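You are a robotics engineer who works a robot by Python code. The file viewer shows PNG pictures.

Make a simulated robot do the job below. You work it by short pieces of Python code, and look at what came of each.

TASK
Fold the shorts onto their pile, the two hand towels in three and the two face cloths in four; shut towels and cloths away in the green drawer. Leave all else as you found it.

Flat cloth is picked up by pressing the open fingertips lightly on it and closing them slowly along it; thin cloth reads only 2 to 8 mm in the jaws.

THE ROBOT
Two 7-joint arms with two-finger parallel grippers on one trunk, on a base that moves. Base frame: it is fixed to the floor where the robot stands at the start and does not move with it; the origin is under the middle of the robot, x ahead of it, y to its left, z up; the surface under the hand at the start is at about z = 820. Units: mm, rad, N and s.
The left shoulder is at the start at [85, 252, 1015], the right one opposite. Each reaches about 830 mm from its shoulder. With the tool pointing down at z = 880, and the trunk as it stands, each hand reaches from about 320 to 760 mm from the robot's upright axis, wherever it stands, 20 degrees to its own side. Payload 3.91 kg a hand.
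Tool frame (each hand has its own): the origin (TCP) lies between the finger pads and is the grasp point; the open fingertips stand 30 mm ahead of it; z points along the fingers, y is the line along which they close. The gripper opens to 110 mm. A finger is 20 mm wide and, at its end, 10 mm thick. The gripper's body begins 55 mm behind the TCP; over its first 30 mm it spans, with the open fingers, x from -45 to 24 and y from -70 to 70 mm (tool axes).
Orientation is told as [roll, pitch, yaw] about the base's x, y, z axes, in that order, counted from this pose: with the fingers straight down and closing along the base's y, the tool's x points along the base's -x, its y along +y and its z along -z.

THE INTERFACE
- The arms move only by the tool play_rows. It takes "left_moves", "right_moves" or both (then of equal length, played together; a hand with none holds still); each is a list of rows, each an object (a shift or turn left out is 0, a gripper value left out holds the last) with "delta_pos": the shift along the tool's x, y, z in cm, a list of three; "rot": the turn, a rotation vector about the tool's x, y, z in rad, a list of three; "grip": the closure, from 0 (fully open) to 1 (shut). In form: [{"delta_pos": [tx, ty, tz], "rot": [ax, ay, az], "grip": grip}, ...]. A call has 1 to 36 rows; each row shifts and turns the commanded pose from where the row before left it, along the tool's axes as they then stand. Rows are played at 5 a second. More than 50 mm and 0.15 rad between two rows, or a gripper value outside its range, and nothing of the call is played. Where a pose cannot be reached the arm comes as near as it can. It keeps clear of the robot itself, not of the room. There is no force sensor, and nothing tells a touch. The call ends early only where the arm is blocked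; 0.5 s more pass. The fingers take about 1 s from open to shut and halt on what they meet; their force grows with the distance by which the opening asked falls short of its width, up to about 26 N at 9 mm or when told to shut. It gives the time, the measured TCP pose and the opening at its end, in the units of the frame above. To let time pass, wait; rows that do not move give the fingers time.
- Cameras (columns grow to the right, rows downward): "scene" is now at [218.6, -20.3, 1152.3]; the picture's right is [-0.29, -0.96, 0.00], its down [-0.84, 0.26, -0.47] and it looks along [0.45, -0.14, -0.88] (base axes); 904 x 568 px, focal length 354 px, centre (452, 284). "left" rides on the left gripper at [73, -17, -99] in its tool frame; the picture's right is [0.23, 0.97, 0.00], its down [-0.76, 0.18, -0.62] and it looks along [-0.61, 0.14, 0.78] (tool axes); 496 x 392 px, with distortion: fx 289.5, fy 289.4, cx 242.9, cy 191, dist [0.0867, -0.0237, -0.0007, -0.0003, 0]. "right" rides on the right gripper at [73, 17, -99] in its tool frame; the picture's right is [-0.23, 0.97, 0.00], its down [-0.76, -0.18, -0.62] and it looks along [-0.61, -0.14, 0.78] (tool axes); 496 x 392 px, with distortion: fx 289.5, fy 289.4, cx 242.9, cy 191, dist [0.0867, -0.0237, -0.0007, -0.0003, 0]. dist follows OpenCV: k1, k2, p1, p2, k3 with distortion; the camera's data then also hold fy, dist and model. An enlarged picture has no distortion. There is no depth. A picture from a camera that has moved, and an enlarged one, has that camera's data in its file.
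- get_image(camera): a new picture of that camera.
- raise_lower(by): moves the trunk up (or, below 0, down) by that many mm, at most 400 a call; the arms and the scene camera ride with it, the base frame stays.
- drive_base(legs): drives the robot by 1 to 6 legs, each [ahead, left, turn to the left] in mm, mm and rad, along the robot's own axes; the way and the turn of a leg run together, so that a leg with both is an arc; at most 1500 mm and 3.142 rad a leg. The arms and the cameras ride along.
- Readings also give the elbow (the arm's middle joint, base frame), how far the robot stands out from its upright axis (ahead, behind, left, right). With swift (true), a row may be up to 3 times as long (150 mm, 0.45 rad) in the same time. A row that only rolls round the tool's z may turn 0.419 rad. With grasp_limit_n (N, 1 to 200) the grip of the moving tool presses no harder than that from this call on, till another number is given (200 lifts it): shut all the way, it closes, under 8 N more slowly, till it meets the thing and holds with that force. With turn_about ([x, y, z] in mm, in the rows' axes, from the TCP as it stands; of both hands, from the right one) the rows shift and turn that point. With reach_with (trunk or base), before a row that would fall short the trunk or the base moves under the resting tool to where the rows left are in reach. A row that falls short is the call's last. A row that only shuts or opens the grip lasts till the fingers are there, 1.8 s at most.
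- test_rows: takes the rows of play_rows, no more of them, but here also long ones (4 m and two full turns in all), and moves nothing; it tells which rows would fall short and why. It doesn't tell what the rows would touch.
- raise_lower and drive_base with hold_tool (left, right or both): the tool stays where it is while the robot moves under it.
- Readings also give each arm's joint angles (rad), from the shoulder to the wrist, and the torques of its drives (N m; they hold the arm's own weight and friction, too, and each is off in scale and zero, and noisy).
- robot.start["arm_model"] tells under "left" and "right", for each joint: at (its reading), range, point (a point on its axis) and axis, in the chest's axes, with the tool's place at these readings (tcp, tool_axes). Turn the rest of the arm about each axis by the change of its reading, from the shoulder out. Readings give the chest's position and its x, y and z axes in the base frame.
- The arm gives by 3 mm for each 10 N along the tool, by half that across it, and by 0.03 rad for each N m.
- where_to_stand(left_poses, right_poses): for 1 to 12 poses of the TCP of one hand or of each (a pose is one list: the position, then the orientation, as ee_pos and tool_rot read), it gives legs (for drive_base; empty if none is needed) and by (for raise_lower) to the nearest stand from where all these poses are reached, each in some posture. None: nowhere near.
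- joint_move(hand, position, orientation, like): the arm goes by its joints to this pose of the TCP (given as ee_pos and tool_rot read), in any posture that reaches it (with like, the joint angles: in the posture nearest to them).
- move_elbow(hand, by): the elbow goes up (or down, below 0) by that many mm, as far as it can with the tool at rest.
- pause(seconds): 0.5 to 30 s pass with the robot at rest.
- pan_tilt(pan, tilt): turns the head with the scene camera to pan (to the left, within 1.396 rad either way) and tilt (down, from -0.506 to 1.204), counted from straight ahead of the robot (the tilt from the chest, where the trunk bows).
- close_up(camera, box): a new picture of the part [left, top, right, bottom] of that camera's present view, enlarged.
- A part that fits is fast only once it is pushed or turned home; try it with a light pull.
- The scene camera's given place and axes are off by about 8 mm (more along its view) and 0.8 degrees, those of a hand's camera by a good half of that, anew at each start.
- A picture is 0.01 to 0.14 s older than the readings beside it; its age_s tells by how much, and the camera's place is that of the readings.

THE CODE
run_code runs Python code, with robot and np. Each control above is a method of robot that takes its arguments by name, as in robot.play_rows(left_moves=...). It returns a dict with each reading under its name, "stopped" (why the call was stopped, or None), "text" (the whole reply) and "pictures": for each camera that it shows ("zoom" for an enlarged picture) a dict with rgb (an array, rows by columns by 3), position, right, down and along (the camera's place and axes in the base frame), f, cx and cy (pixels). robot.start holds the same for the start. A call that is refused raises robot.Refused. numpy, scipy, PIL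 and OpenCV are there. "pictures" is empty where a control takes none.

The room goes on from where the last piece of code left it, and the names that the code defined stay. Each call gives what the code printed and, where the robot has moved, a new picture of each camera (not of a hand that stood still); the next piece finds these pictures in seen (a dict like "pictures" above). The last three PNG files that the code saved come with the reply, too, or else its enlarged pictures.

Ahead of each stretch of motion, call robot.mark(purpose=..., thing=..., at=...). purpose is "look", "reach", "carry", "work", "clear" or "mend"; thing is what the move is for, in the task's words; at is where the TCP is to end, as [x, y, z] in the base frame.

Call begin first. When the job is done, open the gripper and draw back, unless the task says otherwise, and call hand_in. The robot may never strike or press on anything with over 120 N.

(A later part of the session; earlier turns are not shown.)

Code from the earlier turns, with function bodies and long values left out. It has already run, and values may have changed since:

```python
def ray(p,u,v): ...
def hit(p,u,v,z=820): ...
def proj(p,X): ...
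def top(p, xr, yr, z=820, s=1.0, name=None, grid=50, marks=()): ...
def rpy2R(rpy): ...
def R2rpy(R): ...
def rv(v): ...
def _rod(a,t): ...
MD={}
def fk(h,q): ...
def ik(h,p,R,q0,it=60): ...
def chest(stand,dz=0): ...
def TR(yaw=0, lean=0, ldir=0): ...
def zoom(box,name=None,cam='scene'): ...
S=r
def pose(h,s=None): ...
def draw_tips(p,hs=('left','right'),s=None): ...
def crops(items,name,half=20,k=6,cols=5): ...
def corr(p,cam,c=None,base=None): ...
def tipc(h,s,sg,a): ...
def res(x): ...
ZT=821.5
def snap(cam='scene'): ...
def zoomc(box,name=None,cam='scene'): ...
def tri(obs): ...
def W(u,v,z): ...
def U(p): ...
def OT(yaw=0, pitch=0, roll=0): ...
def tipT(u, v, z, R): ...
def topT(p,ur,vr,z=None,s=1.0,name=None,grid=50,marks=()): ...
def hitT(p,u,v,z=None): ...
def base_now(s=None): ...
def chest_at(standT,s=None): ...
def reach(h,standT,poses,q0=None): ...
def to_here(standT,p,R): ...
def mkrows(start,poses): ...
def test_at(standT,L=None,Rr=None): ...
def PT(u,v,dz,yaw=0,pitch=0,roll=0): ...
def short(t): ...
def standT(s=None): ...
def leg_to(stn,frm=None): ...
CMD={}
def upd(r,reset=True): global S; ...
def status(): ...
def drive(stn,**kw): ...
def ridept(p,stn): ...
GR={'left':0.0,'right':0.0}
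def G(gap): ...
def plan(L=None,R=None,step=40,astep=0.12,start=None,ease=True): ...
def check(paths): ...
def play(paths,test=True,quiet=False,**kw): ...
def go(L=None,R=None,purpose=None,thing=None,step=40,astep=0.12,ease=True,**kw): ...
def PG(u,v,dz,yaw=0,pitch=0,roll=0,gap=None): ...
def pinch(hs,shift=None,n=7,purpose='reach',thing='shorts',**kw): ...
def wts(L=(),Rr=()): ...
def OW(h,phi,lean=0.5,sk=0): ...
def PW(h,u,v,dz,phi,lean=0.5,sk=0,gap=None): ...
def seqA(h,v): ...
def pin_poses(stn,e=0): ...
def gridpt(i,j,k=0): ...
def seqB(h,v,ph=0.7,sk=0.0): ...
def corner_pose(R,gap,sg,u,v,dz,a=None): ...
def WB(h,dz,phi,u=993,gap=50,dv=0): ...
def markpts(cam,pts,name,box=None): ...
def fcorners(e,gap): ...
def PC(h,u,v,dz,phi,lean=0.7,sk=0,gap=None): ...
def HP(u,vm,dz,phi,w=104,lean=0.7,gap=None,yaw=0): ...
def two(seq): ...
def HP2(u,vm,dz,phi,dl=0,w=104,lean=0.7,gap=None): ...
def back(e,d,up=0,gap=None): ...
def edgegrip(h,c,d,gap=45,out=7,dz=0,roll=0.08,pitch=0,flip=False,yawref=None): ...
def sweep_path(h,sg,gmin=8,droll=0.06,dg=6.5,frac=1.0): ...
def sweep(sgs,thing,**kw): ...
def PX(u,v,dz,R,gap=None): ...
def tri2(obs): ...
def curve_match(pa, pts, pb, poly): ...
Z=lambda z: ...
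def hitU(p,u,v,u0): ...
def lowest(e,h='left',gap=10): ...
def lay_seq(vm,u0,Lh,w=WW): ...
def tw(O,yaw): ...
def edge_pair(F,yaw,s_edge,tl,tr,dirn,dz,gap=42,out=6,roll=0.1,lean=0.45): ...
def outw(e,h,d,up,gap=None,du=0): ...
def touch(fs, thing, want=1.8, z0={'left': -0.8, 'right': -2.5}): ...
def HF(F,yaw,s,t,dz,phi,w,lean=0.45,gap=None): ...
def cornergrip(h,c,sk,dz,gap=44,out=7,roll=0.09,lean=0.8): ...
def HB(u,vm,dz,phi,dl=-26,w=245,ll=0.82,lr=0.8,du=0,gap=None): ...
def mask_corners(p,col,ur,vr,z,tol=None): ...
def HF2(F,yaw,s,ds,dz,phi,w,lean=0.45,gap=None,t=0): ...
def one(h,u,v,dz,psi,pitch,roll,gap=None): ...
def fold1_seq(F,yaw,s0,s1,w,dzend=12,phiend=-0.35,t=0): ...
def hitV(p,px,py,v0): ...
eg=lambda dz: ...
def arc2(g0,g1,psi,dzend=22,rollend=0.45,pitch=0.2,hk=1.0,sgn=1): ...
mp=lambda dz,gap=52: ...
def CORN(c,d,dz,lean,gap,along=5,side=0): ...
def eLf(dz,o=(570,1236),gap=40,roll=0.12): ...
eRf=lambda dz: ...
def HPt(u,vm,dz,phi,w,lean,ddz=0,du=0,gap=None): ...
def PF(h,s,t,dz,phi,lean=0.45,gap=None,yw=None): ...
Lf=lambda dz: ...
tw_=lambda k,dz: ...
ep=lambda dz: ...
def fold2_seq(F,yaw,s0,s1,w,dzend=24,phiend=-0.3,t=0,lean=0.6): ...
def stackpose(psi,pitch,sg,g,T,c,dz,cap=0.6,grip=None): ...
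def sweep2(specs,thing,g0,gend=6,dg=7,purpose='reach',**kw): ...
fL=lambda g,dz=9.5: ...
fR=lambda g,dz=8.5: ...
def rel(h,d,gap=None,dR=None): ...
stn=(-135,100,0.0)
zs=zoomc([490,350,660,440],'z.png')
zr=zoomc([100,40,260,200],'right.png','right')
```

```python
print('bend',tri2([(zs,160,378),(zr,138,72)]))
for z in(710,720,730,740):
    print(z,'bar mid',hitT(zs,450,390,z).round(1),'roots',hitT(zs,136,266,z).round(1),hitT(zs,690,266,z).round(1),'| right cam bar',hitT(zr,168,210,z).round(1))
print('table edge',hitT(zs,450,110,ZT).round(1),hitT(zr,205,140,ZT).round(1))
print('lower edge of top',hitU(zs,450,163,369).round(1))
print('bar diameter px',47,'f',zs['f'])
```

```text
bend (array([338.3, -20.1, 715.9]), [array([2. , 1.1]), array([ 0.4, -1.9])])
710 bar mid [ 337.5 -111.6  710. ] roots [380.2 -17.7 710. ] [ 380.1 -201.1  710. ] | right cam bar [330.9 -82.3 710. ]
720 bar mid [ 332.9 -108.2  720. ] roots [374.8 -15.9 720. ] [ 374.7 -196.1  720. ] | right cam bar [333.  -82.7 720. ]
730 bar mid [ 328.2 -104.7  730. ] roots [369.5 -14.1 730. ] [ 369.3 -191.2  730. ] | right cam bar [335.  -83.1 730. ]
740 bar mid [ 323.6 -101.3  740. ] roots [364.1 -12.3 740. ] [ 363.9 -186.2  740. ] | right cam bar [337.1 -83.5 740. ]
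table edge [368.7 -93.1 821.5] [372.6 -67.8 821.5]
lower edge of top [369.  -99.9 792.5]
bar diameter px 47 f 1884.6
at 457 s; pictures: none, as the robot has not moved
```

```python
def BAR(u,th,lean=0.0,gap=None,h='right',v=-106,back=10,z=720):
    R=OW(h,th,lean); return (W(u,v,z)-R[:,2]*back,R,None if gap is None else G(gap))
Lpark=[(CMD['left'][0],CMD['left'][1])]
for lean in(0.0,0.4,0.7):
  for th1 in(0.9,0.5,0.2):
    seq=[PX(330,-110,60,OW('right',0.6,lean)),BAR(332,0.85,lean)]+[BAR(332-d,0.85+(th1-0.85)*min(1,d/150),lean) for d in range(40,301,40)]
    print(lean,th1,test_at(tuple(standT()),None,seq)[:260])
```

```text
0.0 0.9 right hand would fall short: row 2, 3, 4, 5, 6, 7, 8, 9 (row 2: joint 5 at its end (1 is at the shoulder); short by 73.0 mm and 0.105 rad; the last pose is in reach with the trunk moved by 100.0 mm; with reach_with the robot looks for a place from which the ro
0.0 0.5 right hand would fall short: row 2, 3, 4, 5, 6, 7, 8, 9 (row 2: joint 5 at its end (1 is at the shoulder); short by 73.0 mm and 0.105 rad; the last pose is in reach with the trunk moved by 50.0 mm; with reach_with the robot looks for a place from which the row
0.0 0.2 right hand would fall short: row 2, 3, 8, 9 (row 2: joint 5 at its end (1 is at the shoulder); short by 73.0 mm and 0.105 rad; the last pose is in reach with the trunk moved by 50.0 mm; with reach_with the robot looks for a place from which the rows are in rea
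0.4 0.9 every row is in reach
0.4 0.5 right hand would fall short: row 8, 9 (row 8: joint 4, 5 at its end (1 is at the shoulder); short by 39.0 mm and 0.0 rad; the last pose is in reach with the trunk moved by 50.0 mm; with reach_with the robot looks for a place from which the rows are in reach)
0.4 0.2 right hand would fall short: row 8, 9 (row 8: joint 4 at its end (1 is at the shoulder); short by 21.0 mm and 0.0 rad; the last pose is in reach with the trunk moved by 50.0 mm; with reach_with the robot looks for a place from which the rows are in reach)
0.7 0.9 every row is in reach
0.7 0.5 every row is in reach
0.7 0.2 every row is in reach
at 457 s; pictures: scene
```

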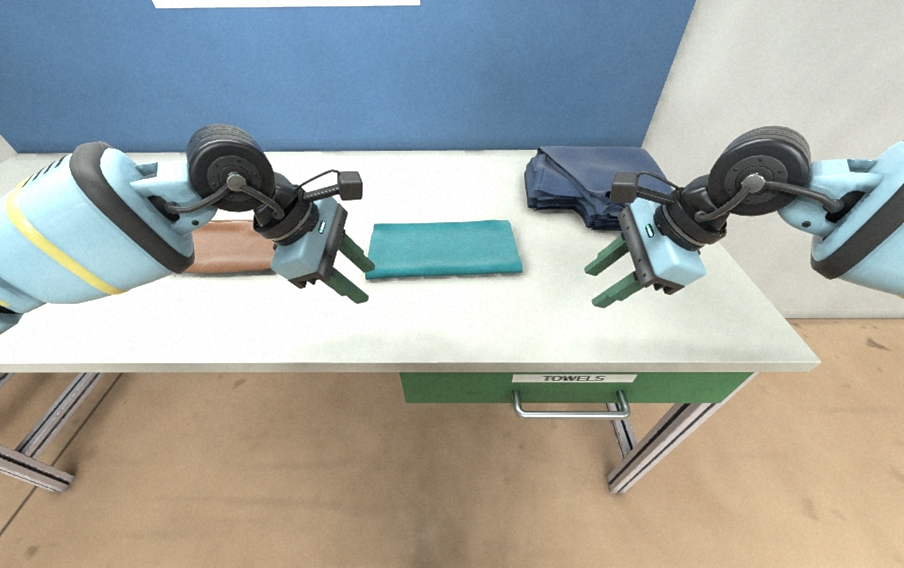

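```python
def handpts(e,h,gap):
    p_,R_=e[0],e[1]; s=-1 if h=='left' else 1; P=[]
    for x in(-45,-10,24):
        for y in np.linspace(-70,70,8):
            for z in(-55,-70,-85,-110): P.append((x,y,z))
    for x in(-10,10):
        for sg_ in(-1,1):
            for y,z in((gap/2,30),(gap/2+10,30),(gap/2+10,8),(gap/2+16,8),(gap/2+18,-25),(gap/2+20,-55),(gap/2,-20)): P.append((x,sg_*y,z))
    for dx in(-22,22):
        for dy in(-22,22):
            for dz in(-25,15): P.append((73+dx,17*s+dy,-99+dz))
    for a in np.linspace(0,6.28,12):
        for z in(-130,-170,-220): P.append((55*np.cos(a),55*np.sin(a),z))
    return np.array([U(p_+R_@np.array(q)) for q in P])
def boxdist(P,lo,hi):
    d=np.maximum(np.maximum(np.array(lo)-P,P-np.array(hi)),0); return np.linalg.norm(d,axis=1).min()
TABLE=((368,-465,791),(1108,1420,821.5))
TH_=0.85; LN=0.5
seq=[PX(345,-112,85,OW('right',0.45,LN),40),BAR(332,TH_,LN,38,back=85),BAR(332,TH_,LN,38,back=52),BAR(332,TH_,LN,38,back=10)]
pp=plan(None,seq); print(check(pp))
print([ (round(boxdist(handpts(e,'right',38),*TABLE)),round(boxdist(handpts(e,'right',38),(374,-392,676),(400,178,791)))) for e in pp['right']])
go(None,seq[:3],purpose='reach',thing='green drawer',step=[40,35,20],astep=0.13)
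zr=markpts('right',[W(332,v,720) for v in(-80,-106,-132)],'right.png')
```

```text
every row is in reach
[(96, 127), (87, 118), (81, 111), (67, 96), (45, 73), (42, 54), (49, 55), (51, 45), (29, 18), (16, 6)]
t 460.6 stand [-131.109   93.594   -0.011] stopped None
left tip [432.1 219.2 932.3] gap 43.2 dev [-0.2  0.   0.1] q [1.885, 0.735, -1.262, 1.738, -1.583, 1.319, -0.67] tq [16.42, 1.04, 9.41, 1.74, -0.14, -0.57, -0.08]
right tip [ 317.7 -116.5  732.2] gap 38.4 dev [ 0.2  0.  -0.5] q [0.522, 1.028, -0.675, 2.169, -2.754, 0.518, -0.719] tq [7.02, 7.54, 9.17, 8.01, -0.2, -1.06, 0.18]
at 461 s; pictures: scene, right, right.png
```

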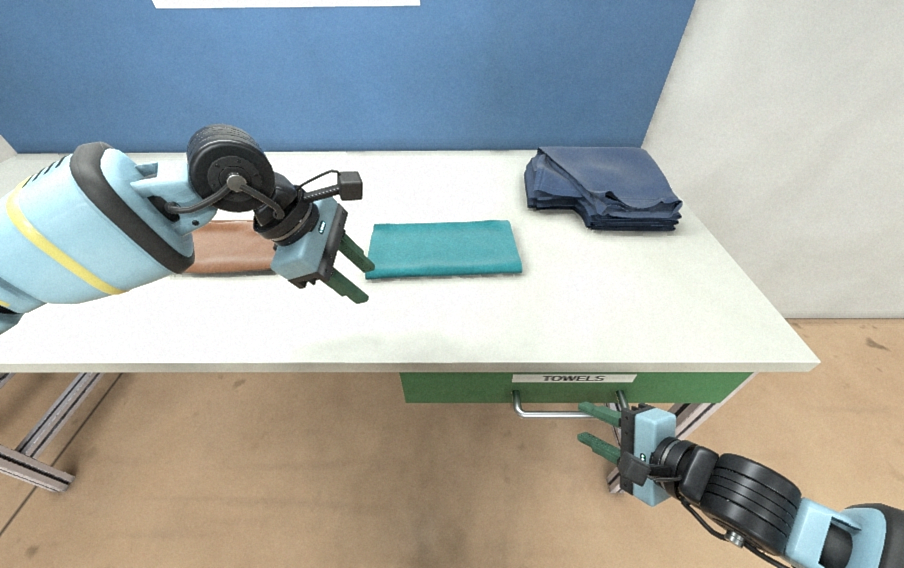

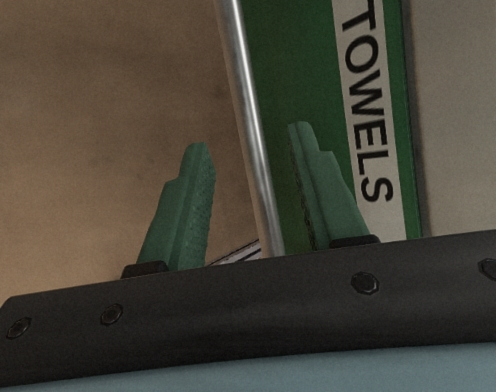

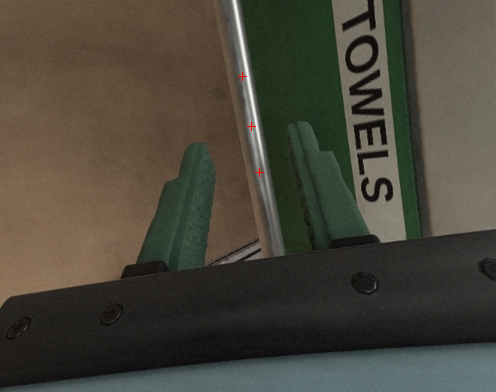

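```python
go(None,[BAR(332,TH_,LN,33,back=11)],purpose='reach',thing='green drawer',step=14,quiet=True)
pinch(['right'],n=3,thing='green drawer')
```

```text
t 463.4 stand [-131.109   93.594   -0.011] stopped None
left tip [432.1 219.3 932.1] gap 43.2 dev [-0.1  0.1 -0.1] q [1.885, 0.735, -1.262, 1.738, -1.583, 1.318, -0.672] tq [16.89, 1.41, 8.95, 0.86, -0.02, -0.66, -0.09]
right tip [345.4 -97.2 710. ] gap 13.8 dev [ 0.8 -0.3  1. ] q [0.559, 0.866, -0.656, 2.047, -2.672, 0.555, -0.904] tq [6.27, 6.16, 6.55, 7.57, 0.23, -0.59, 0.19]
at 463 s; pictures: scene, right
```

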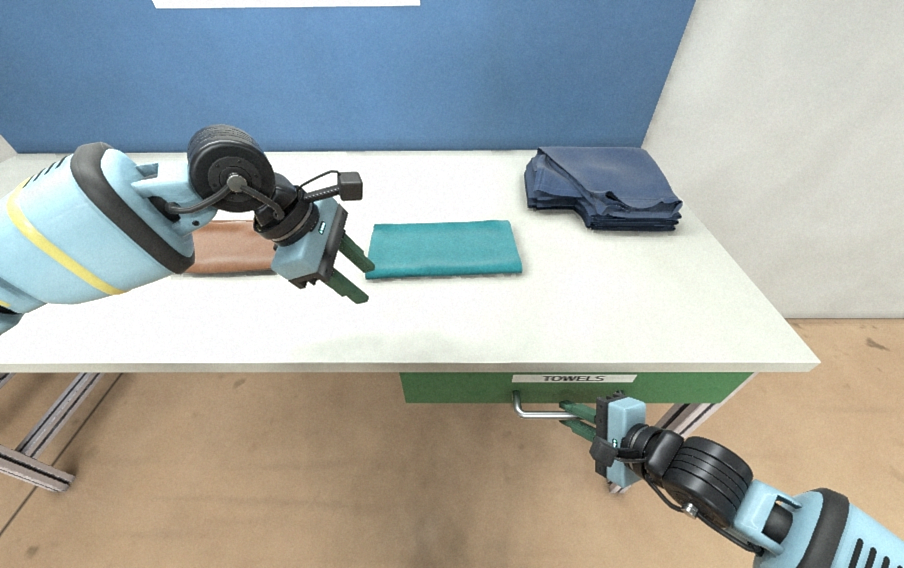

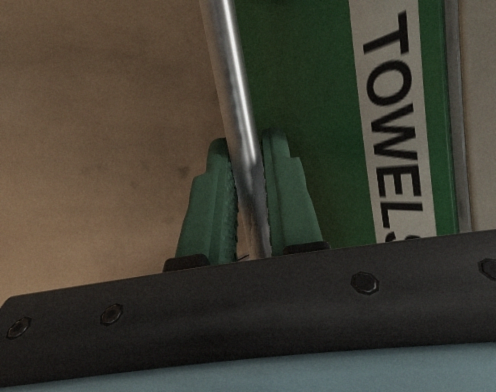

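```python
go(None,[BAR(332-15,TH_,LN,back=11,z=720.7),BAR(332-150,TH_,LN,back=11,z=720.7)],purpose='work',thing='green drawer',step=[10,26])
```

```text
t 465.4 stand [-131.209   93.6     -0.011] stopped None
left tip [432.1 219.6 932.3] gap 43.2 dev [-0.2  0.4  0.1] q [1.885, 0.735, -1.262, 1.738, -1.583, 1.319, -0.67] tq [16.76, 0.91, 8.67, 1.41, -0.11, -0.54, 0.02]
right tip [194.2 -95.1 709.4] gap 13.8 dev [-0.2  1.7 -0.3] q [-0.185, 0.63, -0.182, 2.356, -2.655, 0.564, -1.356] tq [-1.36, 4.35, 8.06, 9.13, -0.56, -0.75, 0.22]
at 465 s; pictures: scene, right
```

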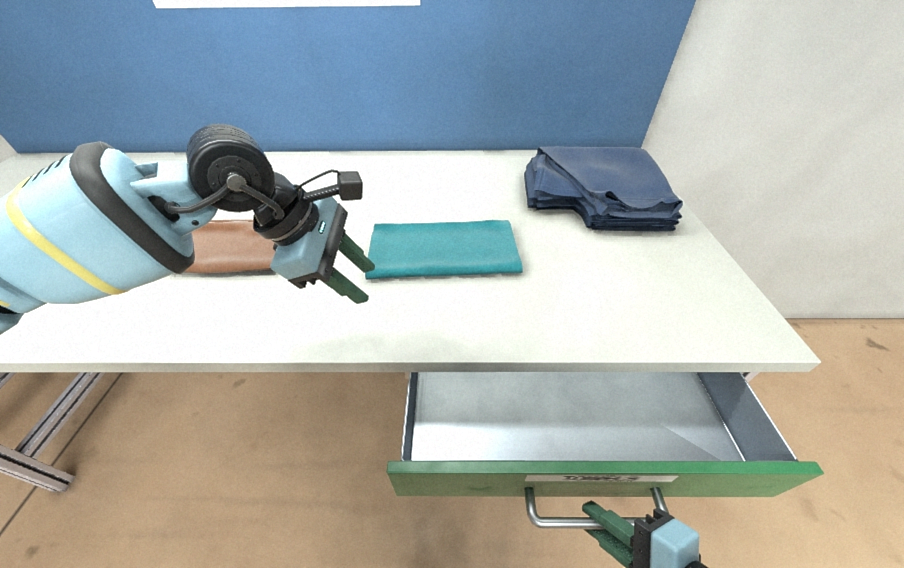

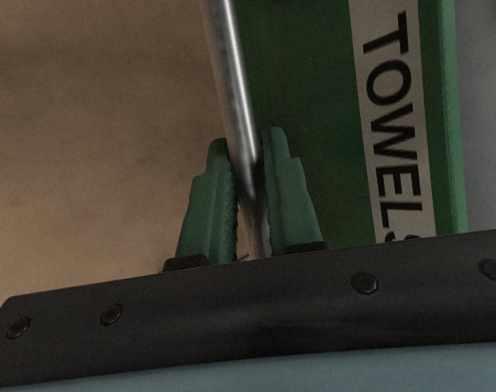

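```python
BP=lambda d,gap=None,back=11:BAR(332-d,TH_,LN,gap,v=-106+0.011*d,back=back,z=720.7)
print(check(plan(None,[BP(250),BP(330)])))
go(None,[BP(250)],purpose='work',thing='green drawer',step=24)
```

```text
every row is in reach
t 467.0 stand [-131.115   93.494   -0.011] stopped None
left tip [432.2 219.2 931.9] gap 43.2 dev [ 0.   0.  -0.3] q [1.883, 0.735, -1.262, 1.738, -1.583, 1.318, -0.672] tq [16.72, 1.43, 9.19, 1.5, -0.06, -0.54, -0.03]
right tip [ 95.2 -94.2 709.5] gap 13.8 dev [ 0.7 -0.1 -0.3] q [-0.586, 0.499, -0.073, 2.433, -2.519, 0.379, -1.73] tq [-6.98, 1.2, 2.63, 10.33, 0.24, -0.75, 0.3]
at 467 s; pictures: scene, right
```

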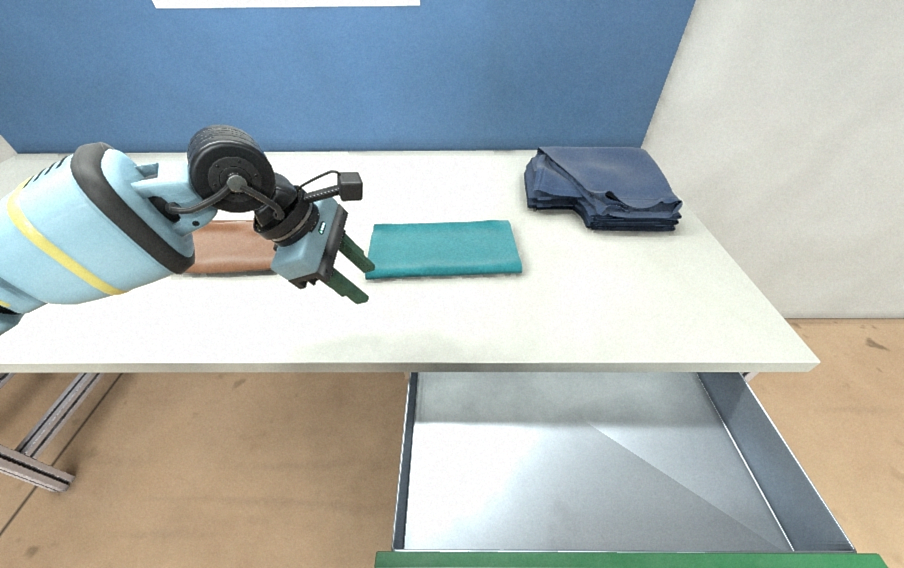

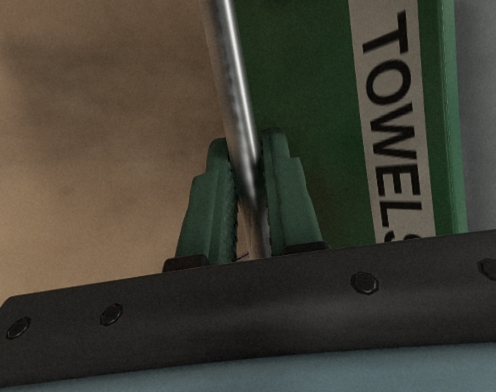

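```python
za=zoomc([370,365,470,568],'za.png'); zb=zoomc([680,365,900,568],'zb.png')
p=snap('scene')
for z in(780,770,760,750): print('top',z,hitT(p,393,548,z).round(1),hitT(p,855,550,z).round(1),'front top',hitT(p,376,552,z).round(1),hitT(p,879,555,z).round(1))
for z in(700,690,680,670): print('floor',z,hitT(p,404,549,z).round(1),hitT(p,793,551,z).round(1),hitT(p,418,374,z).round(1),hitT(p,698,374,z).round(1))
```

```text
top 780 [144.6 161.8 780. ] [ 144.4 -370.7  780. ] front top [140.8 181.1 780. ] [ 139.9 -394.1  780. ]
top 770 [146.1 163.3 770. ] [ 145.9 -379.7  770. ] front top [142.2 182.9 770. ] [ 141.3 -403.6  770. ]
top 760 [147.6 164.7 760. ] [ 147.4 -388.7  760. ] front top [143.6 184.8 760. ] [ 142.7 -413.   760. ]
top 750 [149.1 166.2 750. ] [ 148.9 -397.7  750. ] front top [145.1 186.6 750. ] [ 144.1 -422.5  750. ]
floor 700 [155.5 158.5 700. ] [ 155. -360.  700.] [421.9 159.1 700. ] [ 421.1 -363.3  700. ]
floor 690 [157.  159.7 690. ] [ 156.5 -367.6  690. ] [427.8 160.3 690. ] [ 427.1 -371.   690. ]
floor 680 [158.5 160.9 680. ] [ 157.9 -375.2  680. ] [433.8 161.5 680. ] [ 433.1 -378.6  680. ]
floor 670 [159.9 162.1 670. ] [ 159.4 -382.8  670. ] [439.8 162.7 670. ] [ 439.1 -386.3  670. ]
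at 467 s; pictures: za.png, zb.png
```

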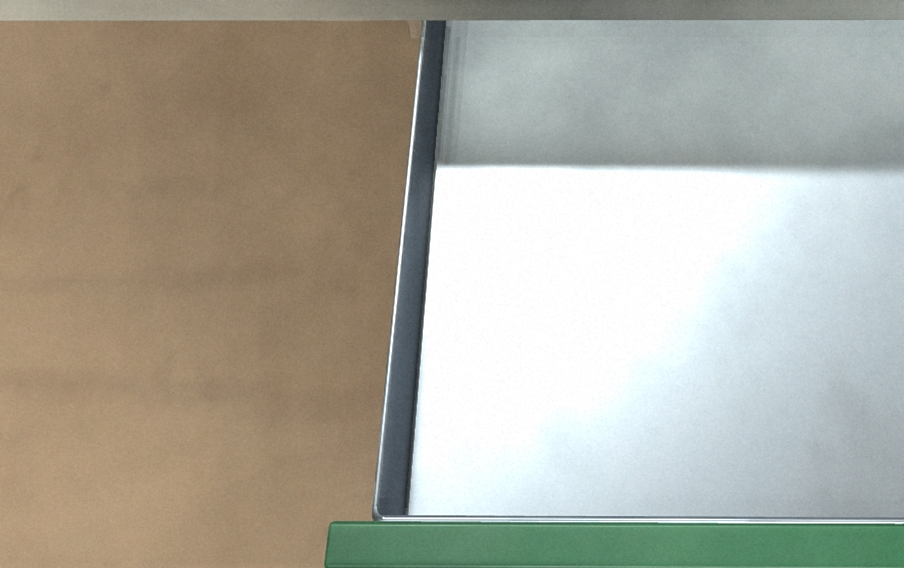

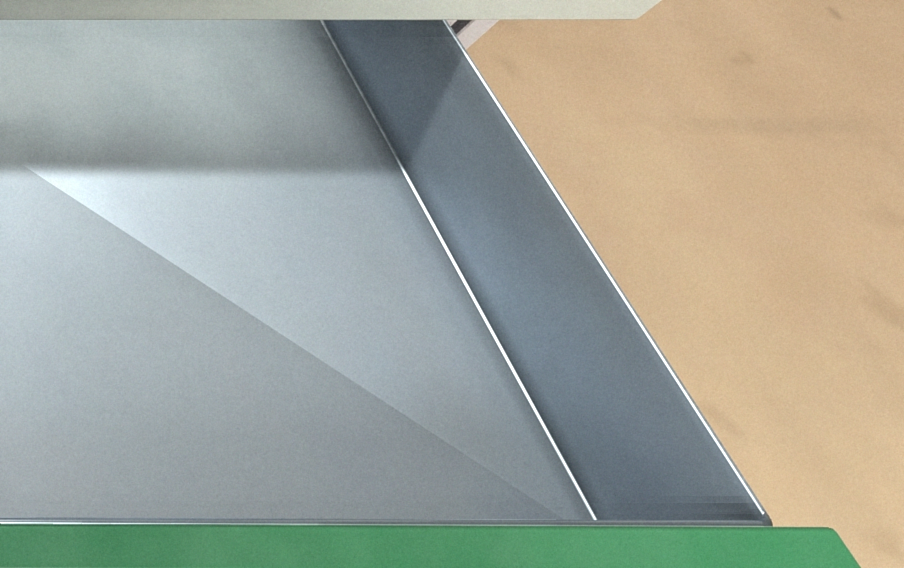

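```python
d=250
for d1 in(280,305,330):
    go(None,[BP(d1)],purpose='work',thing='green drawer',step=13,quiet=True,ease=False)
    dev=U(pose('right')[0]-CMD['right'][0]); print(d1,dev.round(1),S['right_finger_gap'])
    d=d1
    if dev[0]>2.5: break
status()
```

```text
280 [ 0.5 -0.5 -0.3] 13.8
305 [ 0.6 -0.4 -0.1] 13.8
330 [ 0.7 -0.7  0. ] 13.8
t 469.3 stand [-131.209   93.6     -0.011] stopped None
left tip [432.1 219.2 932.1] gap 43.2 dev [-0.1  0.  -0.1] q [1.887, 0.735, -1.262, 1.738, -1.583, 1.319, -0.67] tq [17.17, 1.25, 8.84, 1.3, -0.13, -0.53, -0.02]
right tip [ 15.2 -93.9 709.8] gap 13.8 dev [ 0.7 -0.7  0. ] q [-0.855, 0.559, -0.117, 2.412, -2.468, 0.084, -1.895] tq [-10.94, 2.01, 0.51, 7.95, 0.38, -0.66, 0.33]
at 469 s; pictures: scene, right
```

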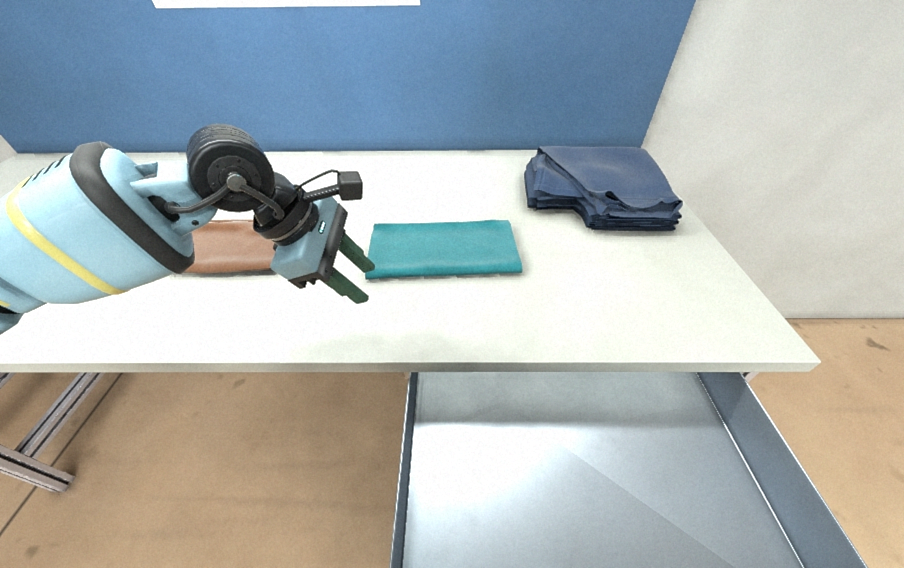

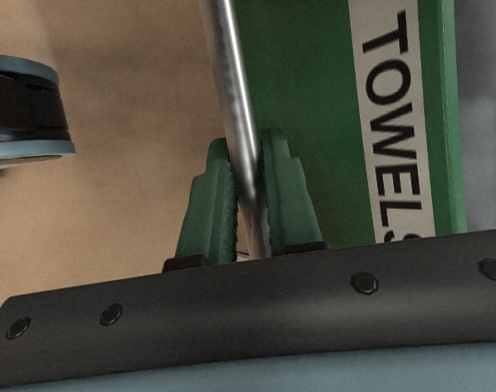

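```python
p=snap('scene'); a=hitT(p,565,448,688); b=hitT(p,735,567,688); print(a,b,'length by the floor diagonal',(a[0]-b[0])/(a[1]-b[1])*528)
topT(p,(480,800),(-100,330),z=ZT+14,s=2,name='t.png'); print(mask_corners(p,'teal',(480,800),(-100,300),ZT+14))
zoom([350,205,550,295],'z.png')
ZF=688
```

```text
[291.753 -90.19  688.   ] [ 139.423 -280.917  688.   ] length by the floor diagonal 421.70665040679813
{'NL': array([541.5, 254.5]), 'NR': array([556., -35.]), 'FL': array([713.5, 264.5]), 'FR': array([724.5, -26. ])}
at 469 s; pictures: t.png, z.png
```

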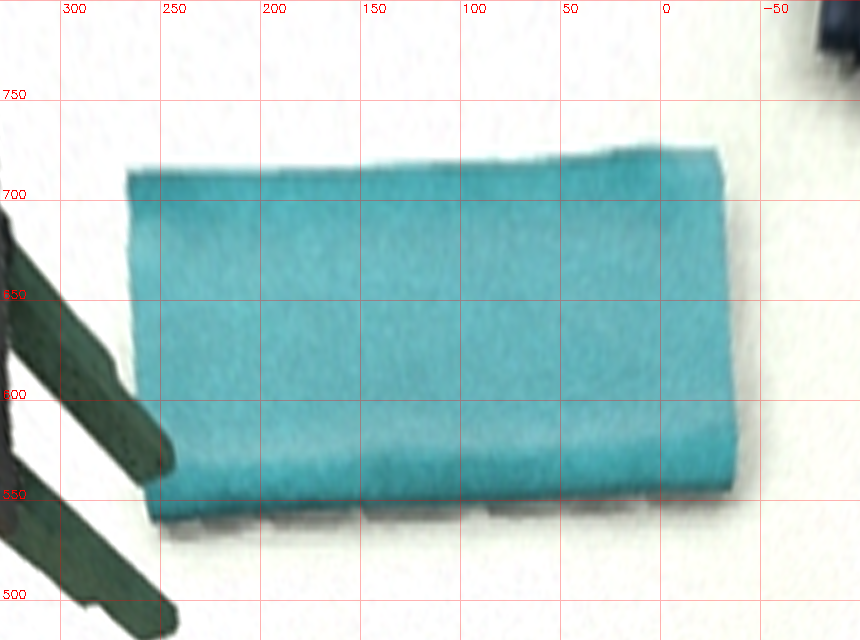

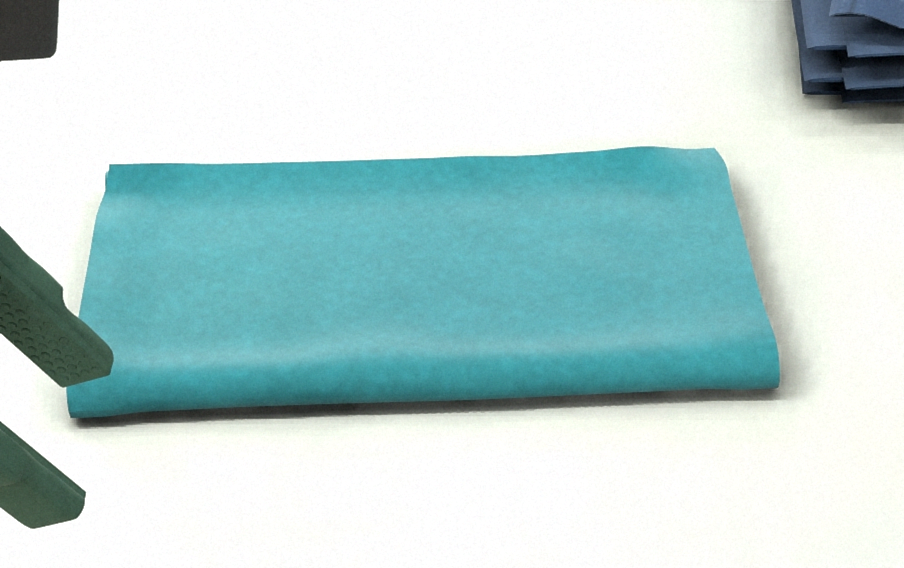

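```python
def FT(h,u,v,z,th,lean,gap,which='low',yaw=0):
    """pose by a finger: which='low': near/lower finger's inner tip edge (centre) at u,v,z ; 'heel': its lowest corner; 'mid': tip centre"""
    R=rv([0,0,yaw])@OW(h,th,lean); sl=1 if h=='left' else -1     # +sl*y is the near/lower finger
    if which=='low': q=np.array([0,sl*gap/2,30])
    elif which=='heel': q=np.array([-10,sl*(gap/2+8),30])
    else: q=np.array([0,0,30])
    return (W(u,v,z)-R@q,R,G(gap))
def FP(u,vm,z,th,lean,gap,which='low',w=210,yaw=0):
    return [FT(h,u-s*w/2*np.sin(yaw),vm+s*w/2*np.cos(yaw),z,th,lean,gap,which,yaw) for h,s in(('left',1),('right',-1))]
e=FP(600,0,832,0.8,0.35,70,'heel'); print([(U(q)).round(1) for q in fcorners(e[0],70)],[(U(q)).round(1) for q in fcorners(e[1],70)])
def tealseq(vt=-5):
    return [FP(600,112,880,0.8,0.35,60,'heel'),FP(612,112,831,0.8,0.35,60,'heel'),FP(377,vt,831,0.8,0.4,60,'heel'),FP(300,vt,870,0.9,0.45,70),FP(290,vt,790,1.05,0.5,70),FP(356,vt,785,1.05,0.5,70),FP(364,vt,824,1.05,0.5,8),
            FP(300,vt,880,0.8,0.5,8),FP(310,vt,830,0.3,0.45,8),FP(290,vt,770,0.3,0.45,8),FP(235,vt,705,0.4,0.45,8),FP(205,vt,705,0.3,0.45,40),FP(200,vt,770,0.2,0.45,40),FP(340,vt,700,0.5,0.45,10)]
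for stn in[tuple(standT()),(-120,0,0),(-150,0,0),(-180,0,0),(-150,40,0)]:
    t=test_at(stn,*two(tealseq())); print(np.round(stn),' | '.join(l[:150] for l in t.split('\n')))
```

```text
[array([654.3, 105. , 888. ]), array([649.4,  86.2, 892.7]), array([605.6, 105. , 837.7]), array([600.7,  86.2, 842.5])] [array([ 605.6, -105. ,  837.7]), array([600.7, -86.2, 842.5]), array([ 654.3, -105. ,  888. ]), array([649.4, -86.2, 892.7])]
[-131.   94.   -0.] left hand would fall short: row 5, 6, 7, 8 (row 5: joint 5 at its end (1 is at the shoulder); short by 81.0 mm and 0.175 rad; another posture of the a | right hand would fall short: row 1 (row 1: joint 4 at its end (1 is at the shoulder); short by 589.0 mm and 0.157 rad; another posture of the arm reac
[-120    0    0] left hand would fall short: row 4, 8 (row 4: joint 4 at its end (1 is at the shoulder); short by 12.0 mm and 0.017 rad; another posture of the arm rea | right hand would fall short: row 1, 2, 3, 4, 8 (row 1: joint 4 at its end (1 is at the shoulder); short by 600.0 mm and 0.157 rad; another posture of 
[-150    0    0] right hand would fall short: row 1, 2, 3 (row 1: joint 4 at its end (1 is at the shoulder); short by 625.0 mm and 0.157 rad; another posture of the ar
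[-180    0    0] right hand would fall short: row 1 (row 1: joint 4 at its end (1 is at the shoulder); short by 649.0 mm and 0.14 rad; another posture of the arm reach
[-150   40    0] left hand would fall short: row 5, 6, 7 (row 5: joint 5 at its end (1 is at the shoulder); short by 73.0 mm and 0.157 rad; another posture of the arm  | right hand would fall short: row 1 (row 1: joint 4 at its end (1 is at the shoulder); short by 615.0 mm and 0.157 rad; another posture of the arm reac
at 469 s; pictures: scene
```

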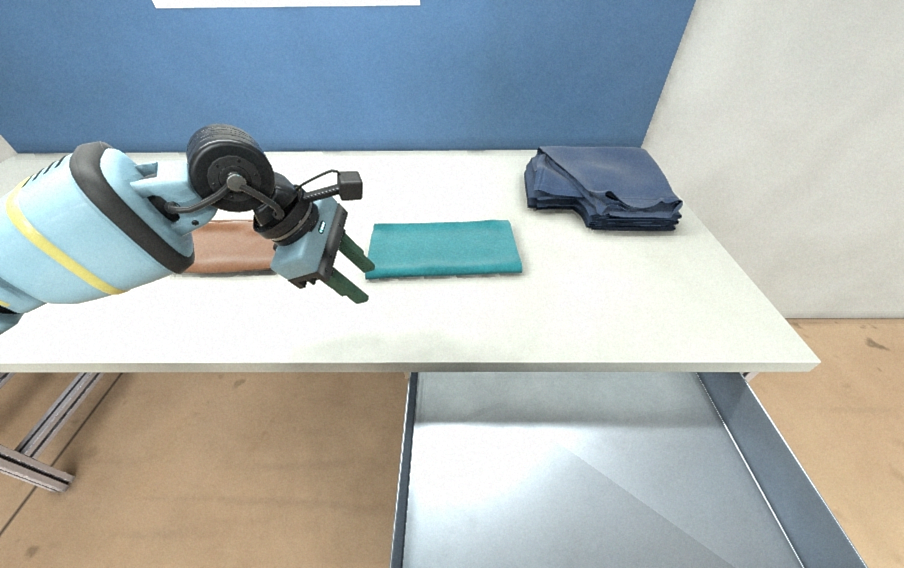

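```python
DR=330
def drawer_boxes(d):
    f=375-d
    return {'front':((f,-393,670),(f+20,182,786)),'left':((f+18,159,680),(f+445,165,781)),'right':((f+18,-373,680),(f+445,-367,781)),'floor':((f+18,-372,670),(f+445,164,ZF)),'table':TABLE}
def clear(path,h,d=None,skip=()):
    B=drawer_boxes(DR if d is None else d); out={}
    for e in path:
        P=handpts(e,h,110*(1-e[2]))
        for k,b in B.items():
            if k not in skip: out[k]=min(out.get(k,999),round(boxdist(P,*b)))
    return out
Rs=[BP(330,34),BP(330,36,back=55),PX(-5,-215,-15,OW('right',0.8,0.6),45),PX(110,-270,60,OW('right',0.75,0.55),55),PX(300,-200,95,OW('right',0.7,0.45),60),PX(440,-90,90,OW('right',0.7,0.4),60)]
pp=plan(None,Rs,step=[10,20,40,45,45,45]); print(check(pp)); print(clear(pp['right'][4:],'right'))
```

```text
right hand would fall short: row 3, 4, 9, 10, 11, 12, 13, 14, 15, 16, 17, 18, 19, 20, 21 (row 3: the arm would meet the robot's body; short by 10.0 mm and 0.0 rad; another posture of the arm reaches the last pose; with reach_with the robot looks for a place from which the rows are in reach)
{'front': 35, 'left': 263, 'right': 99, 'floor': 90, 'table': 61}
at 469 s; pictures: scene
```

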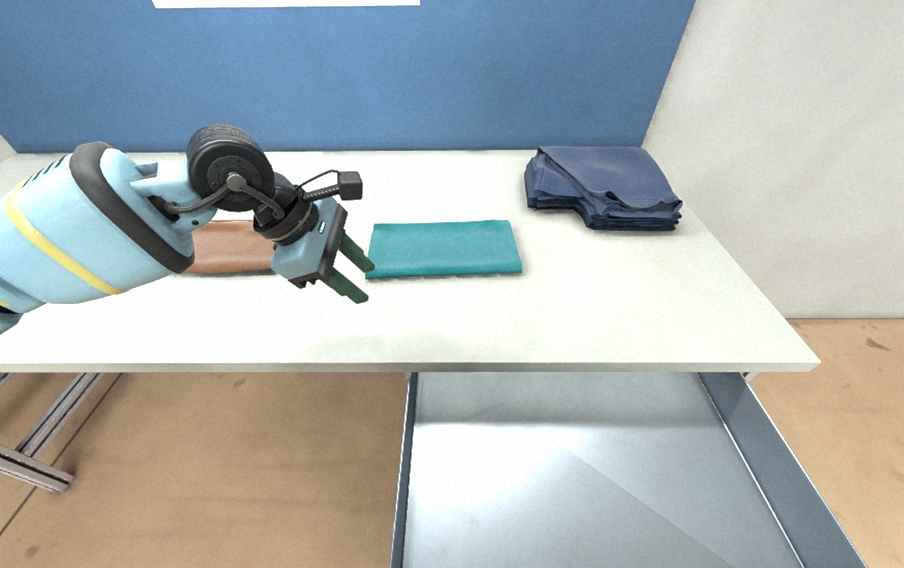

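```python
def bar2(back,dv,gap,th=TH_,ln=LN): return BAR(332-330,th,ln,gap,v=-102.4+dv,back=back,z=720.7)
import itertools
for v2,v3,th,ln in [(-260,-340,0.7,0.7),(-300,-400,0.6,0.7),(-260,-330,0.5,0.8),(-230,-280,0.5,0.9),(-330,-430,0.5,0.5)]:
    Rs=[bar2(11,0,34),bar2(48,-22,36,0.8,0.55),PX(0,v2,-25,OW('right',th,ln),45),PX(120,v3,45,OW('right',th,ln),55),PX(320,v3+110,90,OW('right',0.65,0.5),60),PX(450,-90,90,OW('right',0.7,0.4),60)]
    pp=plan(None,Rs,step=[10,20,42,45,45,45]); print(v2,v3,th,ln,check(pp)[:230],clear(pp['right'][4:],'right'))
```

```text
-260 -340 0.7 0.7 every row is in reach {'front': 26, 'left': 263, 'right': 55, 'floor': 77, 'table': 61}
-300 -400 0.6 0.7 every row is in reach {'front': 23, 'left': 263, 'right': 46, 'floor': 76, 'table': 61}
-260 -330 0.5 0.8 every row is in reach {'front': 21, 'left': 263, 'right': 64, 'floor': 77, 'table': 61}
-230 -280 0.5 0.9 every row is in reach {'front': 21, 'left': 263, 'right': 68, 'floor': 77, 'table': 61}
-330 -430 0.5 0.5 every row is in reach {'front': 22, 'left': 263, 'right': 46, 'floor': 78, 'table': 61}
at 469 s; pictures: scene
```

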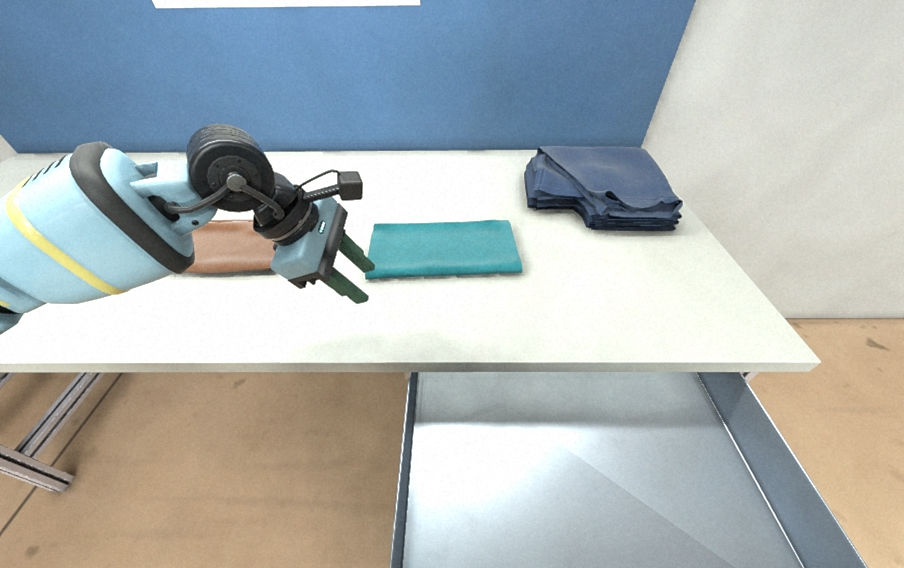

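```python
_db=drawer_boxes
def drawer_boxes(d):
    B=_db(d); f=332-d
    B['bar']=((f-8,-200,712),(f+8,-8,728)); B['legR']=((f,-203,712),(f+45,-186,728)); B['legL']=((f,-22,712),(f+45,-5,728)); return B
Rs=[bar2(11,0,34),bar2(50,-22,36,0.8,0.55),PX(-8,-235,-22,OW('right',0.6,0.8),45),PX(120,-300,50,OW('right',0.55,0.85),55),PX(320,-190,92,OW('right',0.65,0.5),60),PX(470,-30,90,OW('right',0.75,0.38),60)]
Ls=[(CMD['left'][0],CMD['left'][1])]*3+[PX(440,225,108,OW('left',0.35,0.42),48),PX(455,260,100,OW('left',0.6,0.38),55),PX(470,290,90,OW('left',0.75,0.35),60)]
pp=plan(Ls,Rs,step=[10,20,42,45,45,45]); t=check(pp); print(t,clear(pp['right'][5:],'right'))
if 'every row' in t:
    robot.mark(purpose='clear',thing='green drawer',at=Rs[-1][0].tolist()); play(pp)
    for stn in[(-120,0,0),(-150,0,0),(-180,0,0),(-200,0,0),(-165,-15,0),(-165,20,0)]:
        t=test_at(stn,*two(tealseq())); print(np.round(stn),' | '.join(l[:150] for l in t.split('\n')))
```

```text
every row is in reach {'front': 30, 'left': 209, 'right': 76, 'floor': 87, 'table': 60, 'bar': 16, 'legR': 33, 'legL': 130}
t 477.2 stand [-131.209   93.6     -0.011] stopped None
left tip [470.1 289.6 912.1] gap 59.4 dev [ 0.2 -0.4  0.6] q [1.735, 0.993, -1.3, 2.007, -2.187, 0.934, -0.583] tq [14.25, 2.99, 9.18, 2.11, -0.44, -0.69, -0.02]
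right tip [470.2 -29.7 911.7] gap 60.0 dev [0.2 0.3 0.2] q [-0.703, 2.449, 0.953, 1.977, -2.337, 0.593, 0.068] tq [17.42, 0.99, 11.87, -1.09, -0.41, -0.49, 0.2]
[-120    0    0] left hand would fall short: row 4, 5, 8 (row 4: joint 4, 5 at its end (1 is at the shoulder); short by 12.0 mm and 0.017 rad; another posture of the a | right hand would fall short: row 1, 2, 3, 4, 5, 6, 7, 8, 11 (row 1: joint 1, 2 at its end (1 is at the shoulder); short by 116.0 mm and 0.035 rad; ano
[-150    0    0] right hand would fall short: row 1, 2, 3, 5, 6, 7, 8 (row 1: joint 1, 2 at its end (1 is at the shoulder); short by 136.0 mm and 0.035 rad; another po
[-180    0    0] right hand would fall short: row 1, 2, 3, 5, 6, 7, 8 (row 1: joint 1, 2 at its end (1 is at the shoulder); short by 157.0 mm and 0.035 rad; another po
[-200    0    0] right hand would fall short: row 1, 2, 3, 5, 6, 7, 8 (row 1: joint 1, 2 at its end (1 is at the shoulder); short by 172.0 mm and 0.052 rad; another po
[-165  -15    0] right hand would fall short: row 1, 2, 3, 5, 6, 7, 8 (row 1: joint 1, 2 at its end (1 is at the shoulder); short by 157.0 mm and 0.035 rad; another po
[-165   20    0] left hand would fall short: row 5, 6 (row 5: joint 5 at its end (1 is at the shoulder); short by 58.0 mm and 0.122 rad; another posture of the arm rea | right hand would fall short: row 1, 2, 3, 5, 6, 7, 8 (row 1: joint 1, 2 at its end (1 is at the shoulder); short by 132.0 mm and 0.035 rad; another po
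at 477 s; pictures: scene, right, left
```

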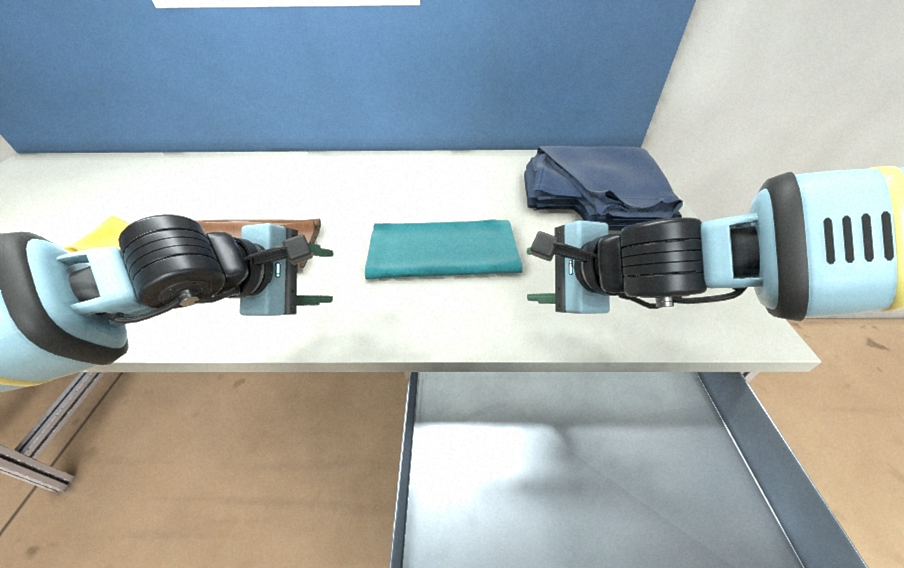

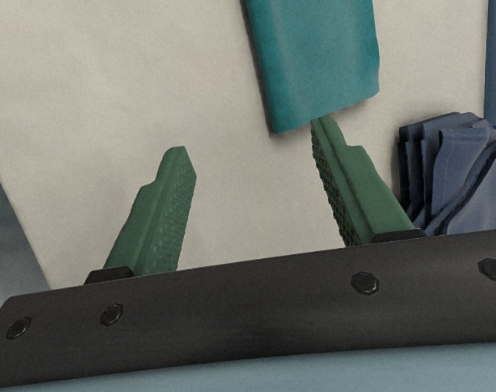

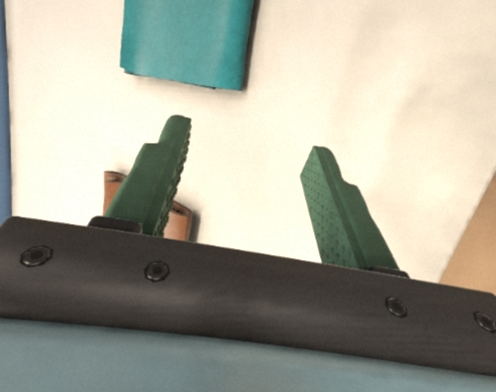

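```python
print([ (j['range']) for j in robot.start['arm_model']['right']['joints']] if 'joints' in robot.start['arm_model']['right'] else robot.start['arm_model']['right'].keys())
print(S['right_elbow'],U(np.array(S['right_elbow'])))
```

```text
dict_keys(['at', 'range', 'point', 'axis', 'slides', 'tcp', 'tool_axes'])
[214.0, -343.0, 1191.0] [ 193.402 -355.022 1191.   ]
at 477 s; pictures: none, as the robot has not moved
```

```python
print(MD['right']['rng'])
c,Rc=chest_at(standT()); q0=np.array(S['right_joint angles'])
def jpath(h,qa,qb,n=21):
    out=[]
    for k in np.linspace(0,1,n):
        pp_,RR,_,Pp=fk(h,qa+(qb-qa)*k); out.append((c+Rc@pp_,Rc@RR,GR[h],U(c+Rc@Pp[3])))
    return out
res=[]
for tgt in [PX(520,-20,110,OW('right',0.75,0.38),60),PX(560,0,100,OW('right',0.8,0.35),60),PX(470,-30,90,OW('right',0.75,0.38),60)]:
  for qs in [(2.4,0.7,-2.1,1.9,-2.3,0.6,0.07),(2.0,0.8,-1.7,1.7,-2.2,0.8,-0.5),(1.6,0.9,-1.3,1.7,-2.2,0.9,-0.7),(1.2,0.9,-0.9,1.7,-2.2,0.8,-0.9)]:
    q,err,_=ik('right',Rc.T@(tgt[0]-c),Rc.T@tgt[1],np.array(qs))
    P=jpath('right',q0,q); T=np.array([U(e[0]) for e in P]); line=np.linspace(T[0],T[-1],len(T))
    low=min(handpts(e,'right',60)[:,2].min() for e in P)-ZT
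    print(np.round(q,2),round(err,1),'max dev',np.abs(T-line).max(0).round(),'lowest',round(low),'elbow end',P[-1][3].round())
```

```text
[[-1.152  2.967]
 [-0.401  2.566]
 [-2.566  2.566]
 [ 0.035  2.513]
 [-2.862  2.862]
 [-2.007  2.007]
 [-3.002  3.002]]
[ 2.46  0.59 -2.18  1.78 -2.1   0.51 -0.13] 0.2 max dev [ 74. 425.  76.] lowest 7 elbow end [ 208. -327. 1203.]
[ 2.05  0.71 -1.63  1.78 -2.13  0.83 -0.43] 0.2 max dev [ 75. 437.  81.] lowest 13 elbow end [ 205. -355. 1103.]
[ 1.76  0.68 -1.24  1.77 -2.21  1.03 -0.61] 0.0 max dev [ 76. 443.  83.] lowest 10 elbow end [ 200. -347. 1034.]
[ 1.54  0.58 -0.93  1.78 -2.31  1.2  -0.76] 0.1 max dev [ 80. 450.  84.] lowest 0 elbow end [ 193. -324.  977.]
[ 2.38  0.48 -2.16  1.61 -2.16  0.5  -0.1 ] 0.0 max dev [ 90. 456. 104.] lowest -27 elbow end [ 231. -293. 1188.]
[ 2.03  0.59 -1.64  1.61 -2.21  0.79 -0.43] 0.3 max dev [ 90. 472.  90.] lowest -19 elbow end [ 226. -321. 1095.]
[ 1.76  0.56 -1.26  1.61 -2.3   0.98 -0.62] 0.0 max dev [ 93. 482.  89.] lowest -20 elbow end [ 219. -314. 1028.]
[ 1.56  0.47 -0.96  1.61 -2.4   1.13 -0.79] 0.1 max dev [ 97. 491.  97.] lowest -28 elbow end [ 210. -291.  975.]
[ 2.4   0.71 -2.14  1.98 -2.32  0.62  0.02] 0.0 max dev [ 61. 402.  75.] lowest 17 elbow end [ 192. -359. 1183.]
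[ 2.01  0.81 -1.64  1.98 -2.28  0.86 -0.3 ] 0.3 max dev [ 61. 405.  78.] lowest 17 elbow end [ 184. -381. 1092.]
[ 1.69  0.78 -1.25  1.98 -2.3   1.04 -0.49] 0.0 max dev [ 61. 406.  76.] lowest 12 elbow end [ 174. -375. 1024.]
[ 1.44  0.68 -0.93  1.98 -2.36  1.21 -0.66] 0.1 max dev [ 64. 409.  74.] lowest 3 elbow end [ 164. -353.  964.]
at 477 s; pictures: none, as the robot has not moved
```

```python
go(None,[PX(440,-90,200,OW('right',0.75,0.38),60)],purpose='reach',thing='teal hand towel',step=40,quiet=True)
tgt=PX(480,-60,185,OW('right',0.75,0.38),60)
q,err,_=ik('right',Rc.T@(tgt[0]-c),Rc.T@tgt[1],np.array((2.0,0.8,-1.6,1.9,-2.2,0.85,-0.4))); print(q.round(2),err)
try:
    r=robot.joint_move(hand='right',position=[float(a) for a in tgt[0]],orientation=[float(a) for a in R2rpy(tgt[1])],like=[float(a) for a in q])
    upd(r); status()
except robot.Refused as ex: print('refused',ex); status()
```

```text
[ 2.17  0.87 -1.55  1.95 -1.97  0.95 -0.5 ] 0.22778089417221564
t 484.4 stand [-131.109   93.594   -0.011] stopped None
left tip [470.1 289.7 912.1] gap 59.4 dev [0. 0. 0.] q [1.733, 0.993, -1.297, 2.007, -2.187, 0.935, -0.585] tq [13.85, 2.77, 8.97, 2.52, -0.52, -0.72, -0.03]
right tip [ 479.9  -60.3 1006.1] gap 60.0 dev [0. 0. 0.] q [2.119, 0.873, -1.487, 1.951, -1.977, 0.977, -0.524] tq [16.67, -0.33, 13.16, -0.04, -0.39, -0.96, 0.2]
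at 484 s; pictures: scene, right
```

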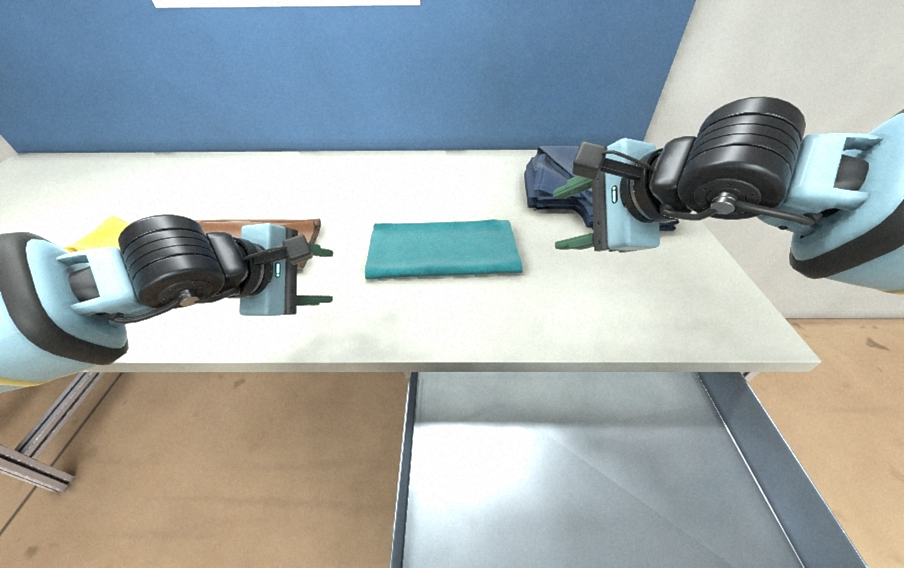

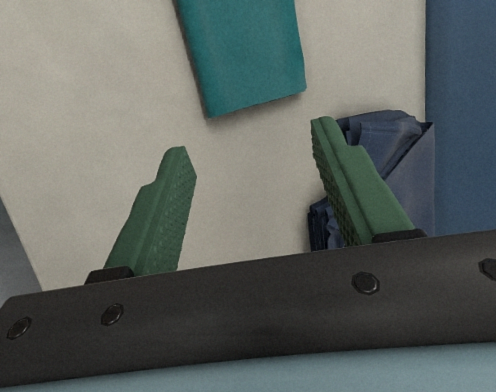

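```python
def tealseq(vt=-5,ln=0.55,th=1.0):
    return [FP(600,112,880,0.8,0.35,60,'heel'),FP(612,112,831,0.8,0.35,60,'heel'),FP(377,vt,831,0.8,0.45,60,'heel'),FP(310,vt,860,0.85,ln,70),FP(290,vt,790,th,ln,70),FP(356,vt,785,th,ln,70),FP(364,vt,824,th,ln,8),
            FP(320,vt,870,0.7,ln,8),FP(330,vt,830,0.4,0.45,8),FP(300,vt,770,0.3,0.45,8),FP(245,vt,705,0.4,0.45,8),FP(215,vt,705,0.3,0.45,40),FP(205,vt,770,0.2,0.45,40),FP(340,vt,700,0.5,0.45,10)]
for stn in[(-131,94,-0.01),(-135,0,0),(-150,0,0),(-165,0,0),(-180,0,0),(-200,0,0),(-165,-15,0),(-165,20,0)]:
    t=test_at(stn,*two(tealseq())); print(np.round(stn),' | '.join(l[:150] for l in t.split('\n')))
```

```text
[-131.   94.   -0.] left hand would fall short: row 5, 6, 7, 8 (row 5: joint 5 at its end (1 is at the shoulder); short by 64.0 mm and 0.122 rad; another posture of the a
[-135    0    0] every row is in reach
[-150    0    0] every row is in reach
[-165    0    0] every row is in reach
[-180    0    0] every row is in reach
[-200    0    0] right hand would fall short: row 2 (row 2: the arm is stretched; short by 41.0 mm and 0.0 rad; another posture of the arm reaches the last pose; with 
[-165  -15    0] every row is in reach
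[-165   20    0] every row is in reach
at 484 s; pictures: scene
```

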